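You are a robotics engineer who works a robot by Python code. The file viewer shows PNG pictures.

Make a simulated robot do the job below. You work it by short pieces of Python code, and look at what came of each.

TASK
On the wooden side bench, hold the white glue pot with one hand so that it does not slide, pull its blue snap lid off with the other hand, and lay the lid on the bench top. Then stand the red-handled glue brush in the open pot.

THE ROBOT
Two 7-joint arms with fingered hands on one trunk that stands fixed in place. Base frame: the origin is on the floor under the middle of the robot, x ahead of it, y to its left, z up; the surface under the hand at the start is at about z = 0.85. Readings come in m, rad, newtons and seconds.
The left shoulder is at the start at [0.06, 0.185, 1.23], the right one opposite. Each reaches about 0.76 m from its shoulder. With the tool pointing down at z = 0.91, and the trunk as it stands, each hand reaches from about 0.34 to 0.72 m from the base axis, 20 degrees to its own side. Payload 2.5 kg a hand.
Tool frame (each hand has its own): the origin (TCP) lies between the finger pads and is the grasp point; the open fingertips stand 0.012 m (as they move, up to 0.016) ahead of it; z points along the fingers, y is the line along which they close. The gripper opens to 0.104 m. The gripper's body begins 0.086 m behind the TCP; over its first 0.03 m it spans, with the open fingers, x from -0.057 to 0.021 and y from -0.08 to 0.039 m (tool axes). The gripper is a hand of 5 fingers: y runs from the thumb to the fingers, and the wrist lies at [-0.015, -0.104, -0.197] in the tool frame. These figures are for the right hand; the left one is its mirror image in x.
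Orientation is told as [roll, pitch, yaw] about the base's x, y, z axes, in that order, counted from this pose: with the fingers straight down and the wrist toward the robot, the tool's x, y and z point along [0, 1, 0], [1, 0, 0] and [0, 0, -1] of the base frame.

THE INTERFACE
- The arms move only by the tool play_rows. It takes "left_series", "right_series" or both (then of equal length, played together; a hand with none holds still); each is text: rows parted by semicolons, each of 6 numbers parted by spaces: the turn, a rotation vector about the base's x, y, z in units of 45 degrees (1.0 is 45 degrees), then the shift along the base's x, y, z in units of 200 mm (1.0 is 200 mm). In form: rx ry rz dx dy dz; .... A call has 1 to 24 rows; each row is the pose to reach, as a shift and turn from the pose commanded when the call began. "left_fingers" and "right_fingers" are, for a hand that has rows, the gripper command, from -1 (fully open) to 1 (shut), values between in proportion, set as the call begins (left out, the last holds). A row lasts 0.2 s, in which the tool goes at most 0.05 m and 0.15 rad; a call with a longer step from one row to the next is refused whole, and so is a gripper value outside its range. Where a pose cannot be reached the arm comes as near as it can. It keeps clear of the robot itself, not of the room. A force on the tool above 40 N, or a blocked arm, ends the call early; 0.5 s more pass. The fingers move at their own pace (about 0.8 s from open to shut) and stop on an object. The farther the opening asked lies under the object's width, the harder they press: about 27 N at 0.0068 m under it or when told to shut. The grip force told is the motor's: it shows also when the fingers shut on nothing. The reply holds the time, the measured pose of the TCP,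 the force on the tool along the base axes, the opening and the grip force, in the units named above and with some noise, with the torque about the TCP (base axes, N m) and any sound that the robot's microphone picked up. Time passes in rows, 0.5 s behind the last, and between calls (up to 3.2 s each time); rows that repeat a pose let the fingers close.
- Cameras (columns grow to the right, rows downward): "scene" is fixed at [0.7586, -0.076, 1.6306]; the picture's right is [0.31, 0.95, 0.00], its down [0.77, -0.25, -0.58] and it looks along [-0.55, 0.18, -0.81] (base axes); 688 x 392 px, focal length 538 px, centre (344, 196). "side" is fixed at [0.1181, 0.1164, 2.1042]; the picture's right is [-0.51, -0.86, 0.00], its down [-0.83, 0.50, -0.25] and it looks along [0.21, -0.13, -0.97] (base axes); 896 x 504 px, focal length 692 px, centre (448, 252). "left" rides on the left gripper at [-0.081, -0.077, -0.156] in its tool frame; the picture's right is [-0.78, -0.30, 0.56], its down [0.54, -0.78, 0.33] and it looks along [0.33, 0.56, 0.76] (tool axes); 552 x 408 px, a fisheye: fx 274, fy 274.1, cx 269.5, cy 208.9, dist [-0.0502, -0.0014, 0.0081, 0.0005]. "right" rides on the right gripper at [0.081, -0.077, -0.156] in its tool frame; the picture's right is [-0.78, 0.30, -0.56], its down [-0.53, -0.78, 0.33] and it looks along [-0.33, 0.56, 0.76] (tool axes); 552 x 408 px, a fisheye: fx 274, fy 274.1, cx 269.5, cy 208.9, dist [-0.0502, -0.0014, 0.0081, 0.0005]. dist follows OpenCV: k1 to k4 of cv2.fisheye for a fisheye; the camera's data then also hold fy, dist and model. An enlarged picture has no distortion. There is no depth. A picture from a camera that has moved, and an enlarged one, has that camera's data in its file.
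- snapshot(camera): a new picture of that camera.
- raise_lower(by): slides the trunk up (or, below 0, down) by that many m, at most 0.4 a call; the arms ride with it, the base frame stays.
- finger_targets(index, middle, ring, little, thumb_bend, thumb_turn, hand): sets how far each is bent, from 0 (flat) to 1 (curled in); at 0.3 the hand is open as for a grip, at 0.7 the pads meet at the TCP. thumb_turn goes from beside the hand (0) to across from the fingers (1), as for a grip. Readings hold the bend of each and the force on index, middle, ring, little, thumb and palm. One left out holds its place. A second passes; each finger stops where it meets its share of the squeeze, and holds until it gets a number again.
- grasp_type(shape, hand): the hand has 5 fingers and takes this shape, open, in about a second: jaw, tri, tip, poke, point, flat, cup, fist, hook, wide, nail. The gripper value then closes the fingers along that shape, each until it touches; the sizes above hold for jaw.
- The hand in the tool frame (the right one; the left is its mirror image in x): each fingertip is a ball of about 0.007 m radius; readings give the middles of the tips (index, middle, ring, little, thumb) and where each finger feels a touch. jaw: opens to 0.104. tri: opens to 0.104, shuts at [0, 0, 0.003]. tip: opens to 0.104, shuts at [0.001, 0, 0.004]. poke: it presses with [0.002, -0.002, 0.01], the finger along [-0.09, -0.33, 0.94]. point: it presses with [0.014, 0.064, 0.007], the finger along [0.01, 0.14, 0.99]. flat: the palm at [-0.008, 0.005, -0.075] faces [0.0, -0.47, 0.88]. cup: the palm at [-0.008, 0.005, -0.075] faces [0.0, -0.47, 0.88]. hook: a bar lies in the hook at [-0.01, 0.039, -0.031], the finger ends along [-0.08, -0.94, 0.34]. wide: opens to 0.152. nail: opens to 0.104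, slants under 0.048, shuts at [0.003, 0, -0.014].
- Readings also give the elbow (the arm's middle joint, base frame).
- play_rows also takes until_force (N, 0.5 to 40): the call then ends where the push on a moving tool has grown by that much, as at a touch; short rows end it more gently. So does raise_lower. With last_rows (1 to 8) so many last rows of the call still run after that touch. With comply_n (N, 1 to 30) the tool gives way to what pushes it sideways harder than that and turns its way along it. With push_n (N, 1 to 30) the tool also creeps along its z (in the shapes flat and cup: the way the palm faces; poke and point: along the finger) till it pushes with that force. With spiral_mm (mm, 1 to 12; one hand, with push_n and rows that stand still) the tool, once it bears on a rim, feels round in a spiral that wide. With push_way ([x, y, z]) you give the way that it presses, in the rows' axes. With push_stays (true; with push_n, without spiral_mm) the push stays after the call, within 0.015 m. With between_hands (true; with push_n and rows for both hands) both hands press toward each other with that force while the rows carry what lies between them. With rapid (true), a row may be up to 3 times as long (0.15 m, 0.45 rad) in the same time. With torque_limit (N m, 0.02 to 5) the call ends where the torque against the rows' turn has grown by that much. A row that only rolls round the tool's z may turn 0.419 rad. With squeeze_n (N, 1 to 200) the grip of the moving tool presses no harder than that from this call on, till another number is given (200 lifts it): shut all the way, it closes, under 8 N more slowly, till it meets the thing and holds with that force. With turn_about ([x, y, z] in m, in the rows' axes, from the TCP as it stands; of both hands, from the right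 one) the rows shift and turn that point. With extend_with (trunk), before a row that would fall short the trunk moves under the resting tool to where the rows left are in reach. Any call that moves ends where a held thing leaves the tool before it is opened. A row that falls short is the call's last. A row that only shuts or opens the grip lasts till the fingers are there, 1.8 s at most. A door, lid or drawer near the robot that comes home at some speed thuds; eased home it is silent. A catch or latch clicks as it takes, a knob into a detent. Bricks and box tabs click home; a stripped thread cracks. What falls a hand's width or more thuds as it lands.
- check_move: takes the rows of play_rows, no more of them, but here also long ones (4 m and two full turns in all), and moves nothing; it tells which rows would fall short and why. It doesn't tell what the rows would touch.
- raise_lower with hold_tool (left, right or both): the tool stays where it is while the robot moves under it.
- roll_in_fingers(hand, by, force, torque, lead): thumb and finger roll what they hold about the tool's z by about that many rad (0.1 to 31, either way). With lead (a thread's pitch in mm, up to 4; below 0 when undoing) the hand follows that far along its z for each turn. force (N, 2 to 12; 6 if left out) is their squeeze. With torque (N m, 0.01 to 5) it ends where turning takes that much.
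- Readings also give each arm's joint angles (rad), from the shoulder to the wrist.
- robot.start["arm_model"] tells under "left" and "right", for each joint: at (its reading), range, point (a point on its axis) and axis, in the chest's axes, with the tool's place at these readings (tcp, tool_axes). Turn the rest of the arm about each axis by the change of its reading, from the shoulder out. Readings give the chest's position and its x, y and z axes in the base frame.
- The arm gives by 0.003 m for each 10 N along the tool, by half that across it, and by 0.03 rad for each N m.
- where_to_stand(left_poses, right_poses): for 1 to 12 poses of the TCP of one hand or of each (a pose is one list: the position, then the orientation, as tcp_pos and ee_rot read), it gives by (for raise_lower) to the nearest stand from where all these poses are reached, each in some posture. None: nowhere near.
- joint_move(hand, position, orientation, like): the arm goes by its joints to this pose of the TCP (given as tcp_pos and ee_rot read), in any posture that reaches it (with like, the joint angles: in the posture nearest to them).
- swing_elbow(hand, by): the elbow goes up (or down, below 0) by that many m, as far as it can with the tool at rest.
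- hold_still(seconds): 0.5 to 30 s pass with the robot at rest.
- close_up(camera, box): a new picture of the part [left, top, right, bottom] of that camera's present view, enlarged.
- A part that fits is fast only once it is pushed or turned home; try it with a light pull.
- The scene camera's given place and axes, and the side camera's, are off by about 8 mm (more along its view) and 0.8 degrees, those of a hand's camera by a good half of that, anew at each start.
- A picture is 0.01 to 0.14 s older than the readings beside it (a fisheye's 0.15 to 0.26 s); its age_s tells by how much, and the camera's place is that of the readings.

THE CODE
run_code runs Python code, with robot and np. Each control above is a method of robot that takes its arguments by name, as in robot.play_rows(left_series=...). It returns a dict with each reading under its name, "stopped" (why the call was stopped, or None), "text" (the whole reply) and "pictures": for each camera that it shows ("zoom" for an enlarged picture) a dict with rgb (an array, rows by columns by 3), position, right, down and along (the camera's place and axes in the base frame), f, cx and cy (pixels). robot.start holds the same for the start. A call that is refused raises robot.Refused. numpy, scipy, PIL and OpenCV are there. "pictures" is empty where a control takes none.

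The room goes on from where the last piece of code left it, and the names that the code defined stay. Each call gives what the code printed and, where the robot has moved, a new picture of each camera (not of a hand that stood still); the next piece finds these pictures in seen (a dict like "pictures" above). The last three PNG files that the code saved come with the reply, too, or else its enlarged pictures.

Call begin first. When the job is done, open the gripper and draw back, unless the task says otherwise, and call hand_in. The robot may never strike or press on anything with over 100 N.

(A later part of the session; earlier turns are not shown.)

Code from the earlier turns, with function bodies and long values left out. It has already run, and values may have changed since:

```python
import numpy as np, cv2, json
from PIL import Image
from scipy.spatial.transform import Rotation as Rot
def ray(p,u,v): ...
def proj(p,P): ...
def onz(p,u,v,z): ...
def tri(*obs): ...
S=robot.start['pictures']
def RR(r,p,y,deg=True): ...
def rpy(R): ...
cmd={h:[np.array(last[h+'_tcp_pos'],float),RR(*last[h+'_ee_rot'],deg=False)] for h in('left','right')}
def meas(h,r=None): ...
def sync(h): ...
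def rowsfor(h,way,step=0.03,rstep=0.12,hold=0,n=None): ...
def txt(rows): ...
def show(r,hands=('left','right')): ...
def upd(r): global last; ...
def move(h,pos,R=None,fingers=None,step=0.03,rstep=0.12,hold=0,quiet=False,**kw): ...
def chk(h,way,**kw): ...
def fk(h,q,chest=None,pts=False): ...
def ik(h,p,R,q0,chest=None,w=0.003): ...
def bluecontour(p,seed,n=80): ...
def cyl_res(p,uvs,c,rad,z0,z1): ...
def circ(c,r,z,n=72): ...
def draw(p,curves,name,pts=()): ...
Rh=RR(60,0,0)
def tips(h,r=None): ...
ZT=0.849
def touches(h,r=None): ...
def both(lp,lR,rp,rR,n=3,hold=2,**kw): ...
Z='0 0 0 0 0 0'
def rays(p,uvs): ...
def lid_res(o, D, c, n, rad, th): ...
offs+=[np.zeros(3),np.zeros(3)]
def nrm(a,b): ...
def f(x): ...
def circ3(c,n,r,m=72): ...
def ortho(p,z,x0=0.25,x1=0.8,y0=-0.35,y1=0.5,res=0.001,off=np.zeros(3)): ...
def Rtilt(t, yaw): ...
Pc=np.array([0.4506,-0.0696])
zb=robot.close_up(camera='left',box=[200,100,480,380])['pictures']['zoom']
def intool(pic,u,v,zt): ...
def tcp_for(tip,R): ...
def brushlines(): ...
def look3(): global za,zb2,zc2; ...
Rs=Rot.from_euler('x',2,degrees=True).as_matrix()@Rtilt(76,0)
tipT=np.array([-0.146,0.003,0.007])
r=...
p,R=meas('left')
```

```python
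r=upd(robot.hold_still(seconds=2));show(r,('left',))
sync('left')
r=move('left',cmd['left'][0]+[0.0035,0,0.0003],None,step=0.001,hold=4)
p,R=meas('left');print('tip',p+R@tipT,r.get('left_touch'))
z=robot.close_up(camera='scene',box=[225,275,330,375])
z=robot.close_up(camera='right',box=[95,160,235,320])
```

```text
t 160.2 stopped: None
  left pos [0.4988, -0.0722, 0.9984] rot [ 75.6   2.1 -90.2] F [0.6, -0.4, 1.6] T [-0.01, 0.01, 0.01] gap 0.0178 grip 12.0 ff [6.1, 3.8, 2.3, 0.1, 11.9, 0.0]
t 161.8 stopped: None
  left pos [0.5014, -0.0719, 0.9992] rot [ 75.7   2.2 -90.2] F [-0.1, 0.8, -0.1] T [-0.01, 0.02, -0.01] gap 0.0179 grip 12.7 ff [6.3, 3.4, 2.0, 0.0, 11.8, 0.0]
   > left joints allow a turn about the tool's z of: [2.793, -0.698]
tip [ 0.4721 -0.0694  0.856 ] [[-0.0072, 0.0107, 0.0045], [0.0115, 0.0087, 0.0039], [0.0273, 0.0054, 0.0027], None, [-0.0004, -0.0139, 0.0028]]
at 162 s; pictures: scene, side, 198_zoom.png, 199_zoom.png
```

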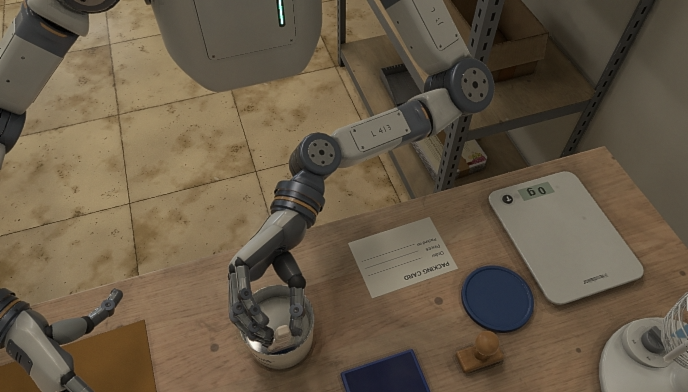

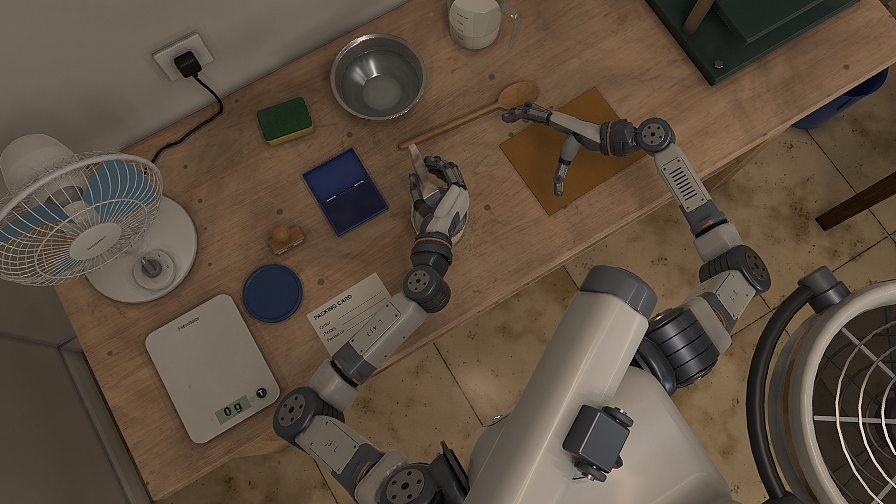

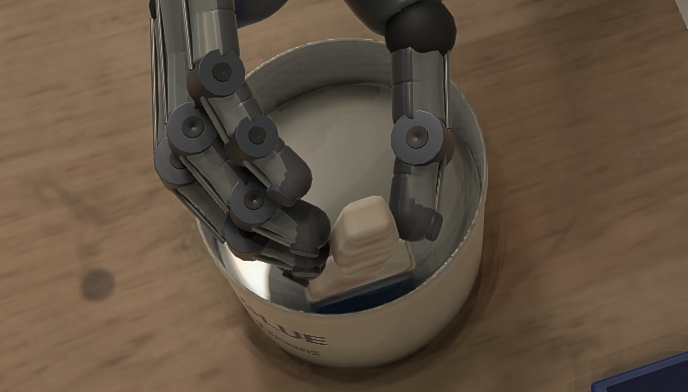

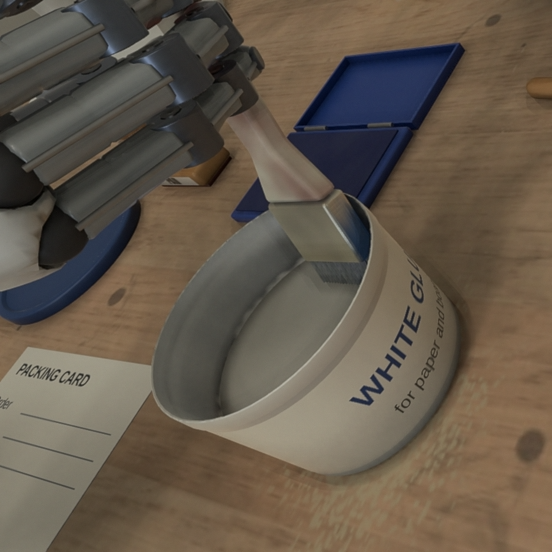

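```python
r=move('left',cmd['left'][0]+[0.0005,0,-0.0007],None,step=0.001,hold=2)
r=upd(robot.play_rows(left_series='; '.join([Z]*5),left_fingers=0.45));show(r,('left',))
z=robot.close_up(camera='right',box=[70,110,260,320])
r=upd(robot.hold_still(seconds=4));show(r,('left',))
z=robot.close_up(camera='right',box=[70,110,260,320])
z=robot.close_up(camera='scene',box=[215,265,345,392])
```

```text
t 162.5 stopped: None
  left pos [0.5029, -0.0731, 0.9986] rot [ 75.7   2.2 -90.2] F [0.1, -1.0, 0.3] T [-0.05, -0.01, 0.0] gap 0.0178 grip 12.2 ff [5.9, 3.9, 1.6, 0.1, 11.2, 0.0]
   > left joints allow a turn about the tool's z of: [2.793, -0.698]
t 164.3 stopped: None
  left pos [0.503, -0.0731, 0.9987] rot [ 75.7   2.2 -90.2] F [-0.5, 0.2, 0.1] T [0.01, 0.0, -0.01] gap 0.0286 grip 0.1 ff [0.0, 0.1, 0.1, 0.0, 0.1, 0.0]
   > left joints allow a turn about the tool's z of: [2.793, -0.698]
t 168.3 stopped: None
  left pos [0.503, -0.0731, 0.9987] rot [ 75.7   2.2 -90.2] F [0.5, -0.7, 0.7] T [0.01, 0.01, 0.03] gap 0.0286 grip 0.2 ff [0.0, 0.0, 0.0, 0.0, 0.1, 0.1]
at 168 s; pictures: scene, left, side, 203_zoom.png, 205_zoom.png, 206_zoom.png
```

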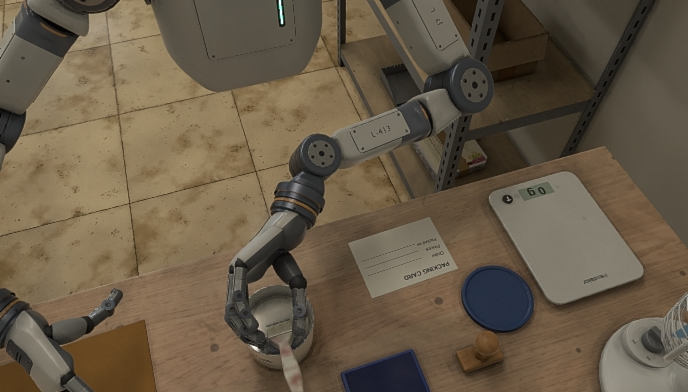

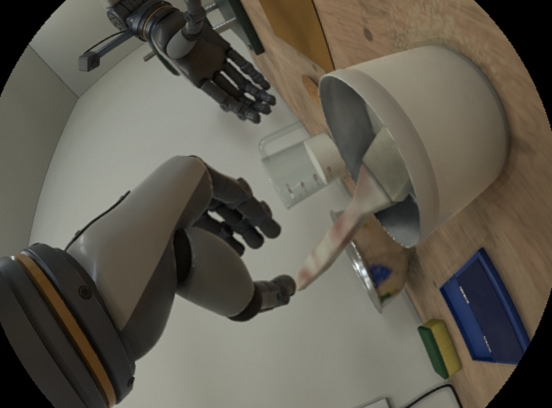

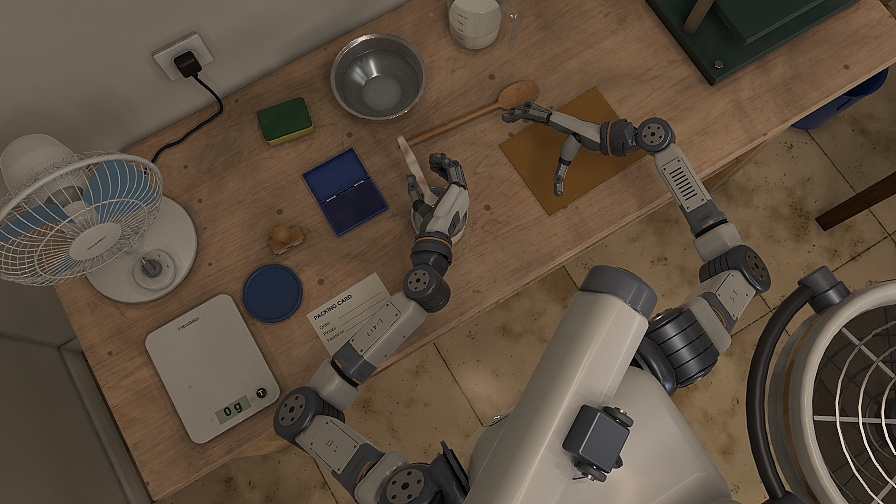

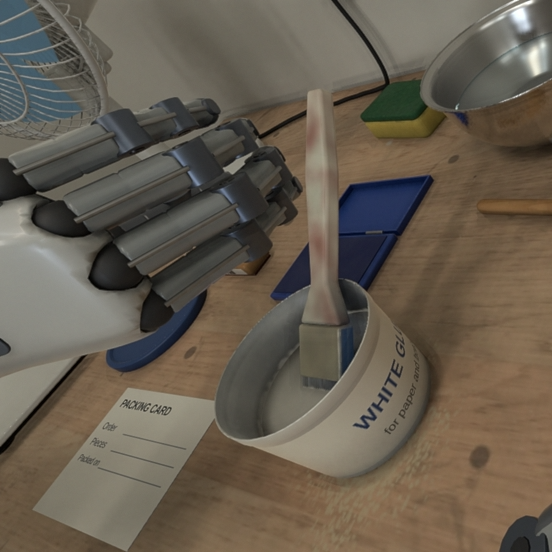

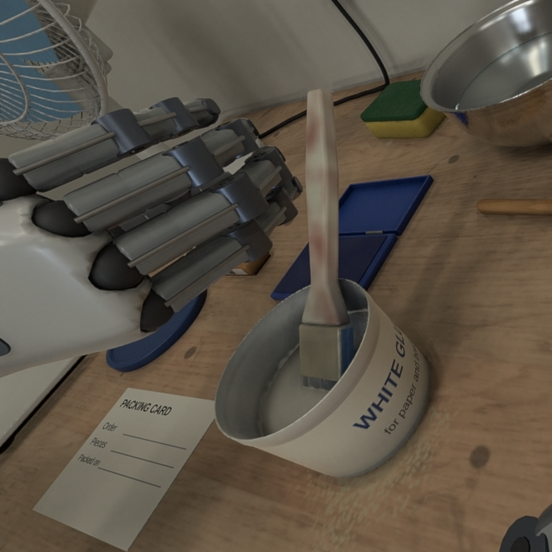

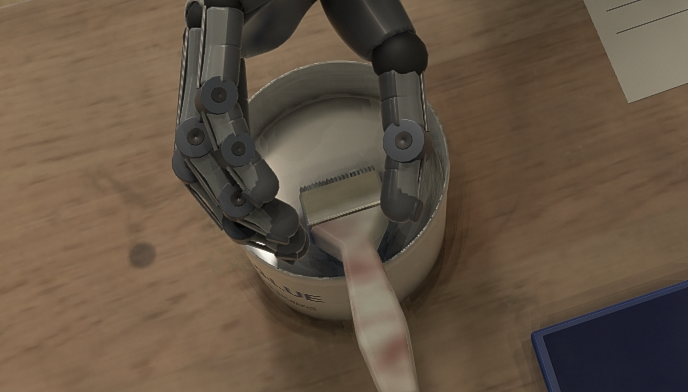

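```python
r=upd(robot.play_rows(left_series='; '.join([Z]*3),left_fingers=-0.1))
r=move('left',[0.47,-0.06,1.05],None,step=0.006,quiet=True)
r=move('left',[0.45,0.07,1.08],None,step=0.015,hold=2)
za=robot.close_up(camera='scene',box=[215,265,345,392])['pictures']['zoom']
zd=robot.close_up(camera='side',box=[370,120,500,260])['pictures']['zoom']
zc2=robot.close_up(camera='right',box=[70,110,260,320])['pictures']['zoom']
```

```text
t 174.6 stopped: None
  left pos [0.4501, 0.0697, 1.0814] rot [ 75.7   2.  -90.2] F [0.0, 0.2, 0.2] T [0.02, 0.05, -0.01] gap 0.0553 grip 0.0 ff [0.0, 0.1, 0.0, 0.0, 0.0, 0.0]
   > left joints allow a turn about the tool's z of: [3.491, -1.222]
at 175 s; pictures: scene, left, side, 211_zoom.png, 212_zoom.png, 213_zoom.png
```

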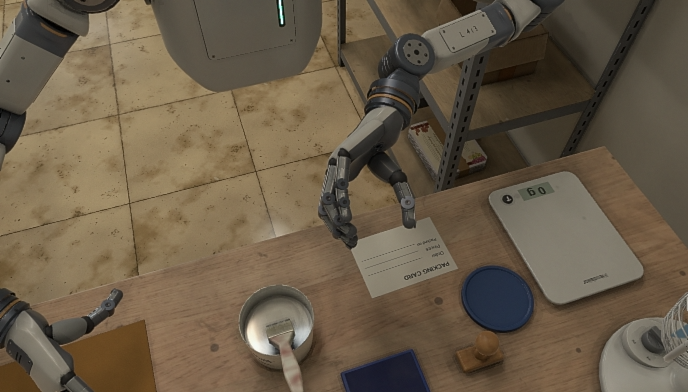

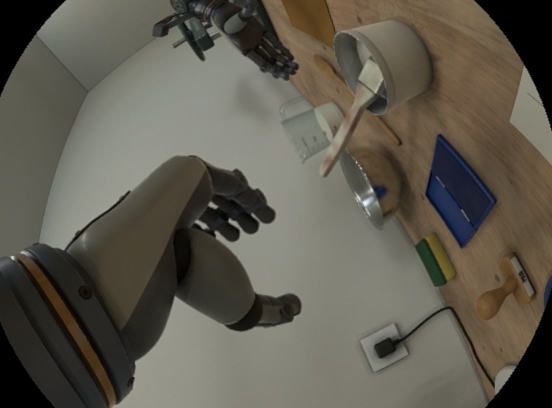

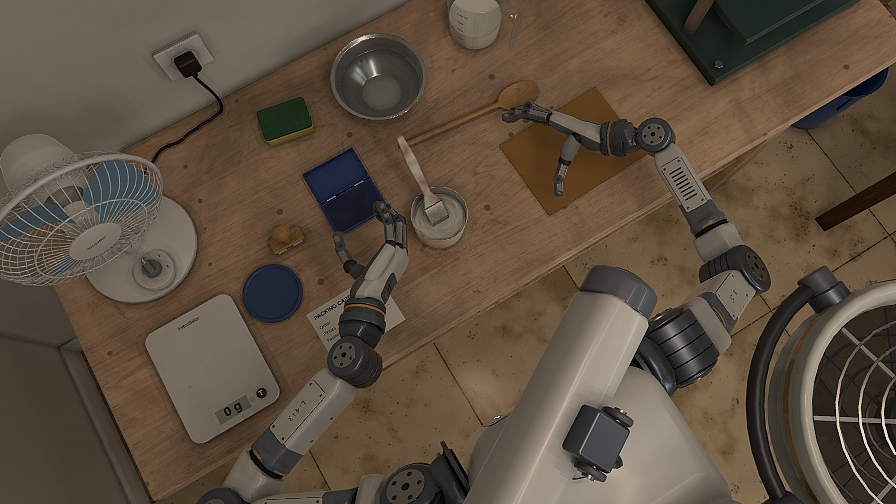

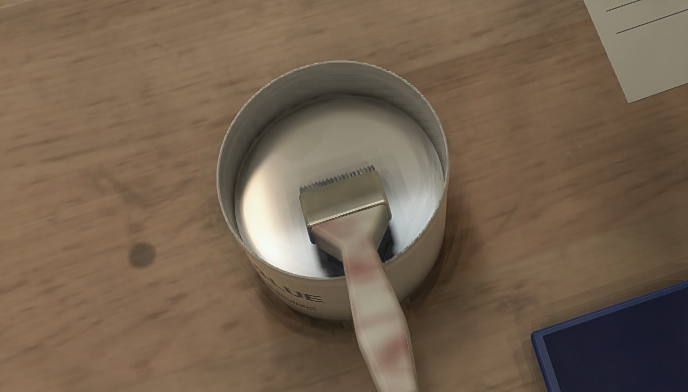

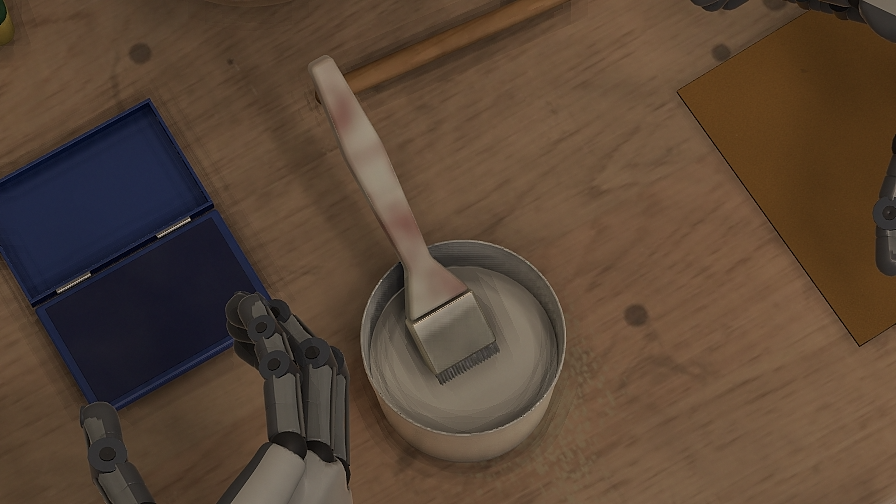

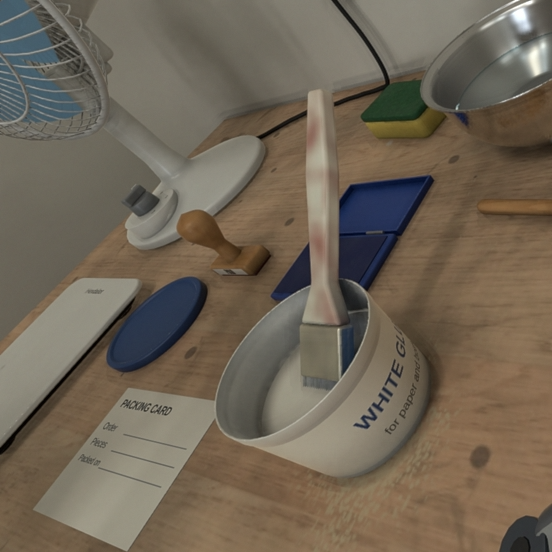

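```python
pl=robot.snapshot(camera='left')['pictures']['left']
pd=dict(zd);pd['position']=zd['position']+offs[1]
pa=dict(za);pa['position']=za['position']+offs[0]
E,e=tri((pd,320,61),(zc2,319,91),(pl,323,175));print('end',E,e)
Fm,e=tri((pd,441,305),(zc2,320,324),(pa,346,207));print('ferrule top (upper face)',Fm,e)
Fb,e=tri((pd,466,358),(zc2,319,377),(pa,338,180));print('ferrule low (upper face)',Fb,e)
u=E+np.array([-0.003,0,0.003])-Fb;u/=np.linalg.norm(u);print('lean',np.degrees(np.arccos(u[2])),'tip',E-0.219*u)
```

```text
end [ 0.5818 -0.0674  1.0033] [0.002, 0.0031, 0.0032]
ferrule top (upper face) [ 0.471  -0.0692  0.9188] [0.0002, 0.0014, 0.0015]
ferrule low (upper face) [ 0.4471 -0.0688  0.8978] [0.0004, 0.0004, 0.0001]
lean 50.49774076493197 tip [ 0.4128 -0.0692  0.864 ]
at 175 s; pictures: none, as the robot has not moved
```

```python
r=move('left',[0.44,0.17,1.13],Rtilt(30,40),step=0.02,rstep=0.08,fingers=-1,quiet=True)
r=move('left',[0.44,0.19,1.15],RR(0,0,0),step=0.02,rstep=0.08,quiet=True)
r=move('right',[0.44,-0.30,1.08],Rh,step=0.02,fingers=-1,quiet=True)
r=upd(robot.hold_still(seconds=10));show(r)
sd=robot.snapshot(camera='side')['pictures']['side']
zd2=robot.close_up(camera='side',box=[370,120,500,260])['pictures']['zoom']
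o1=ortho(S['side'],ZT,off=offs[1],y0=-0.5,y1=0.6,x1=0.9,res=0.0013);o2=ortho(sd,ZT,off=offs[1],y0=-0.5,y1=0.6,x1=0.9,res=0.0013)
Image.fromarray(np.vstack([o1,o2])).save('o1.png')
Image.fromarray(zd2['rgb']).save('o2.png')
Image.fromarray(robot.close_up(camera='scene',box=[200,220,560,392])['pictures']['zoom']['rgb']).save('o3.png')
```

```text
t 193.2 stopped: None
  left pos [0.4418, 0.1898, 1.151] rot [ 0.3 -0.2  0. ] F [1.1, 0.0, 0.0] T [-0.01, -0.01, -0.01] gap 0.0978 grip 0.0 ff [0.0, 0.0, 0.0, 0.0, 0.1, 0.0]
  right pos [0.4401, -0.3, 1.0801] rot [59.2 -0.5  0.6] F [0.0, 0.3, -0.6] T [-0.02, 0.05, 0.01] gap 0.1515 grip 0.1 ff [0.0, 0.0, 0.1, 0.0, 0.0, 0.0]
at 196 s; pictures: scene, right, left, side, o1.png, o2.png, o3.png
```

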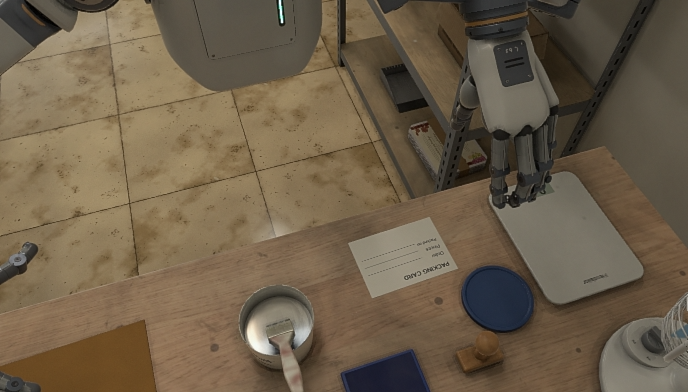

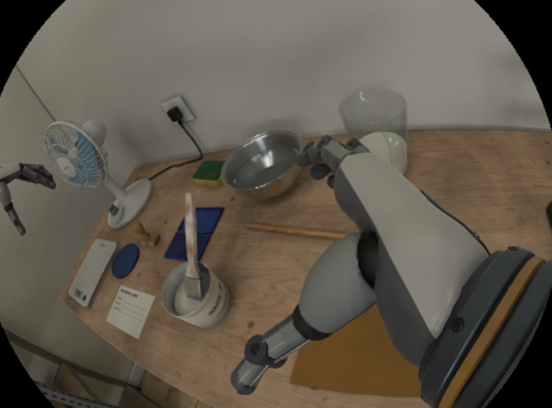

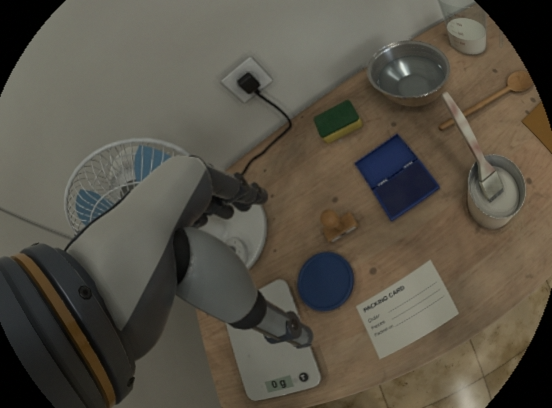

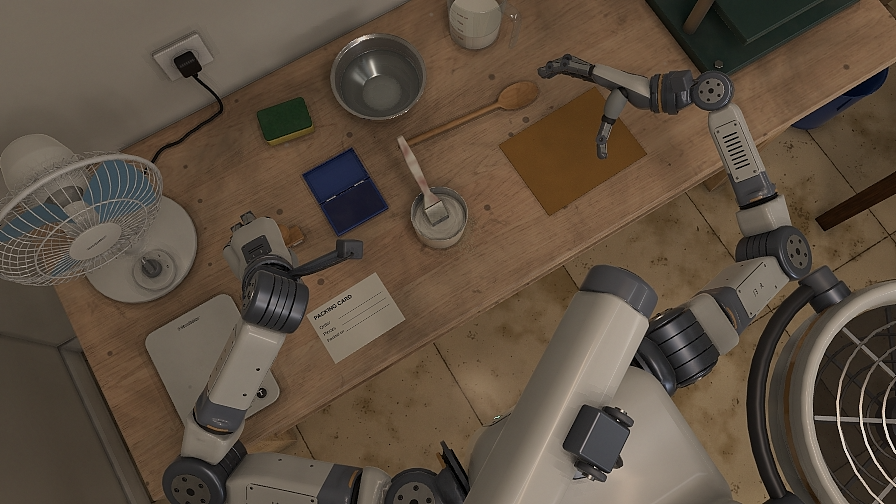

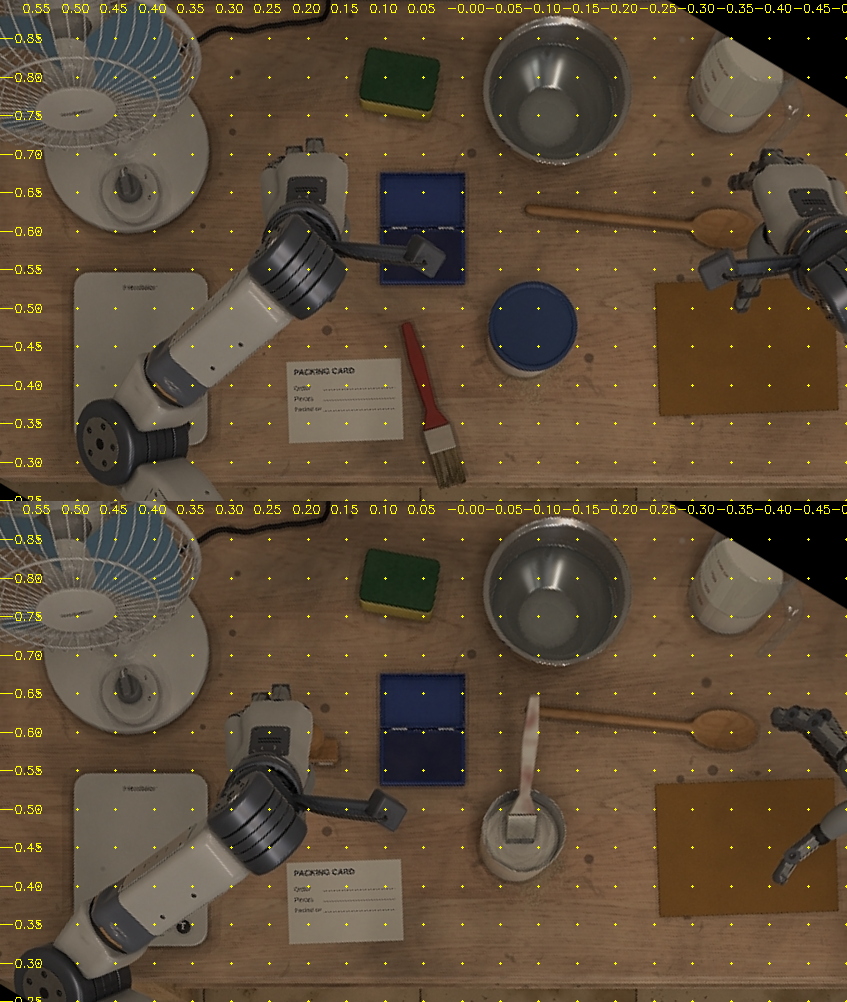

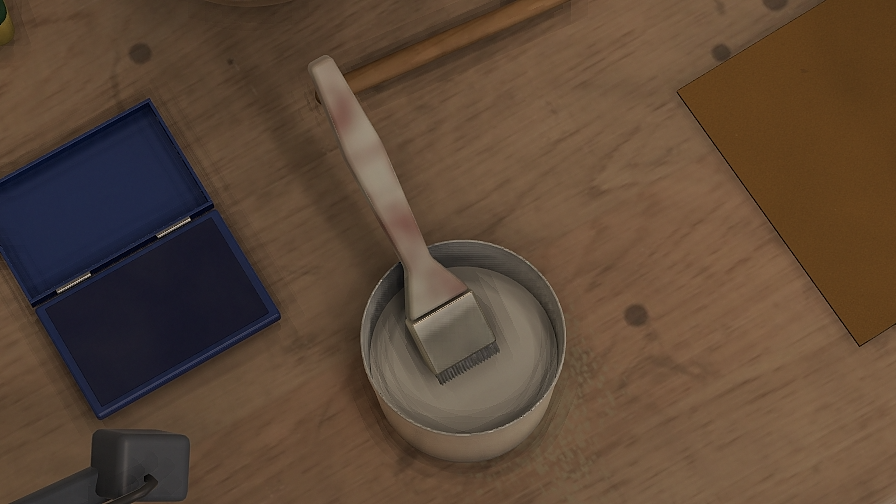

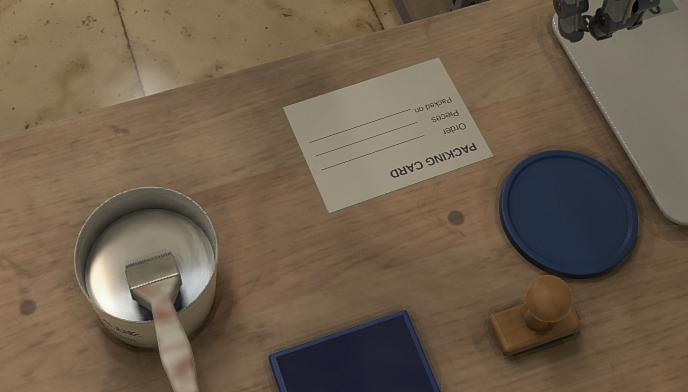

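Request:
hand_in()

```text
Handed in.
```

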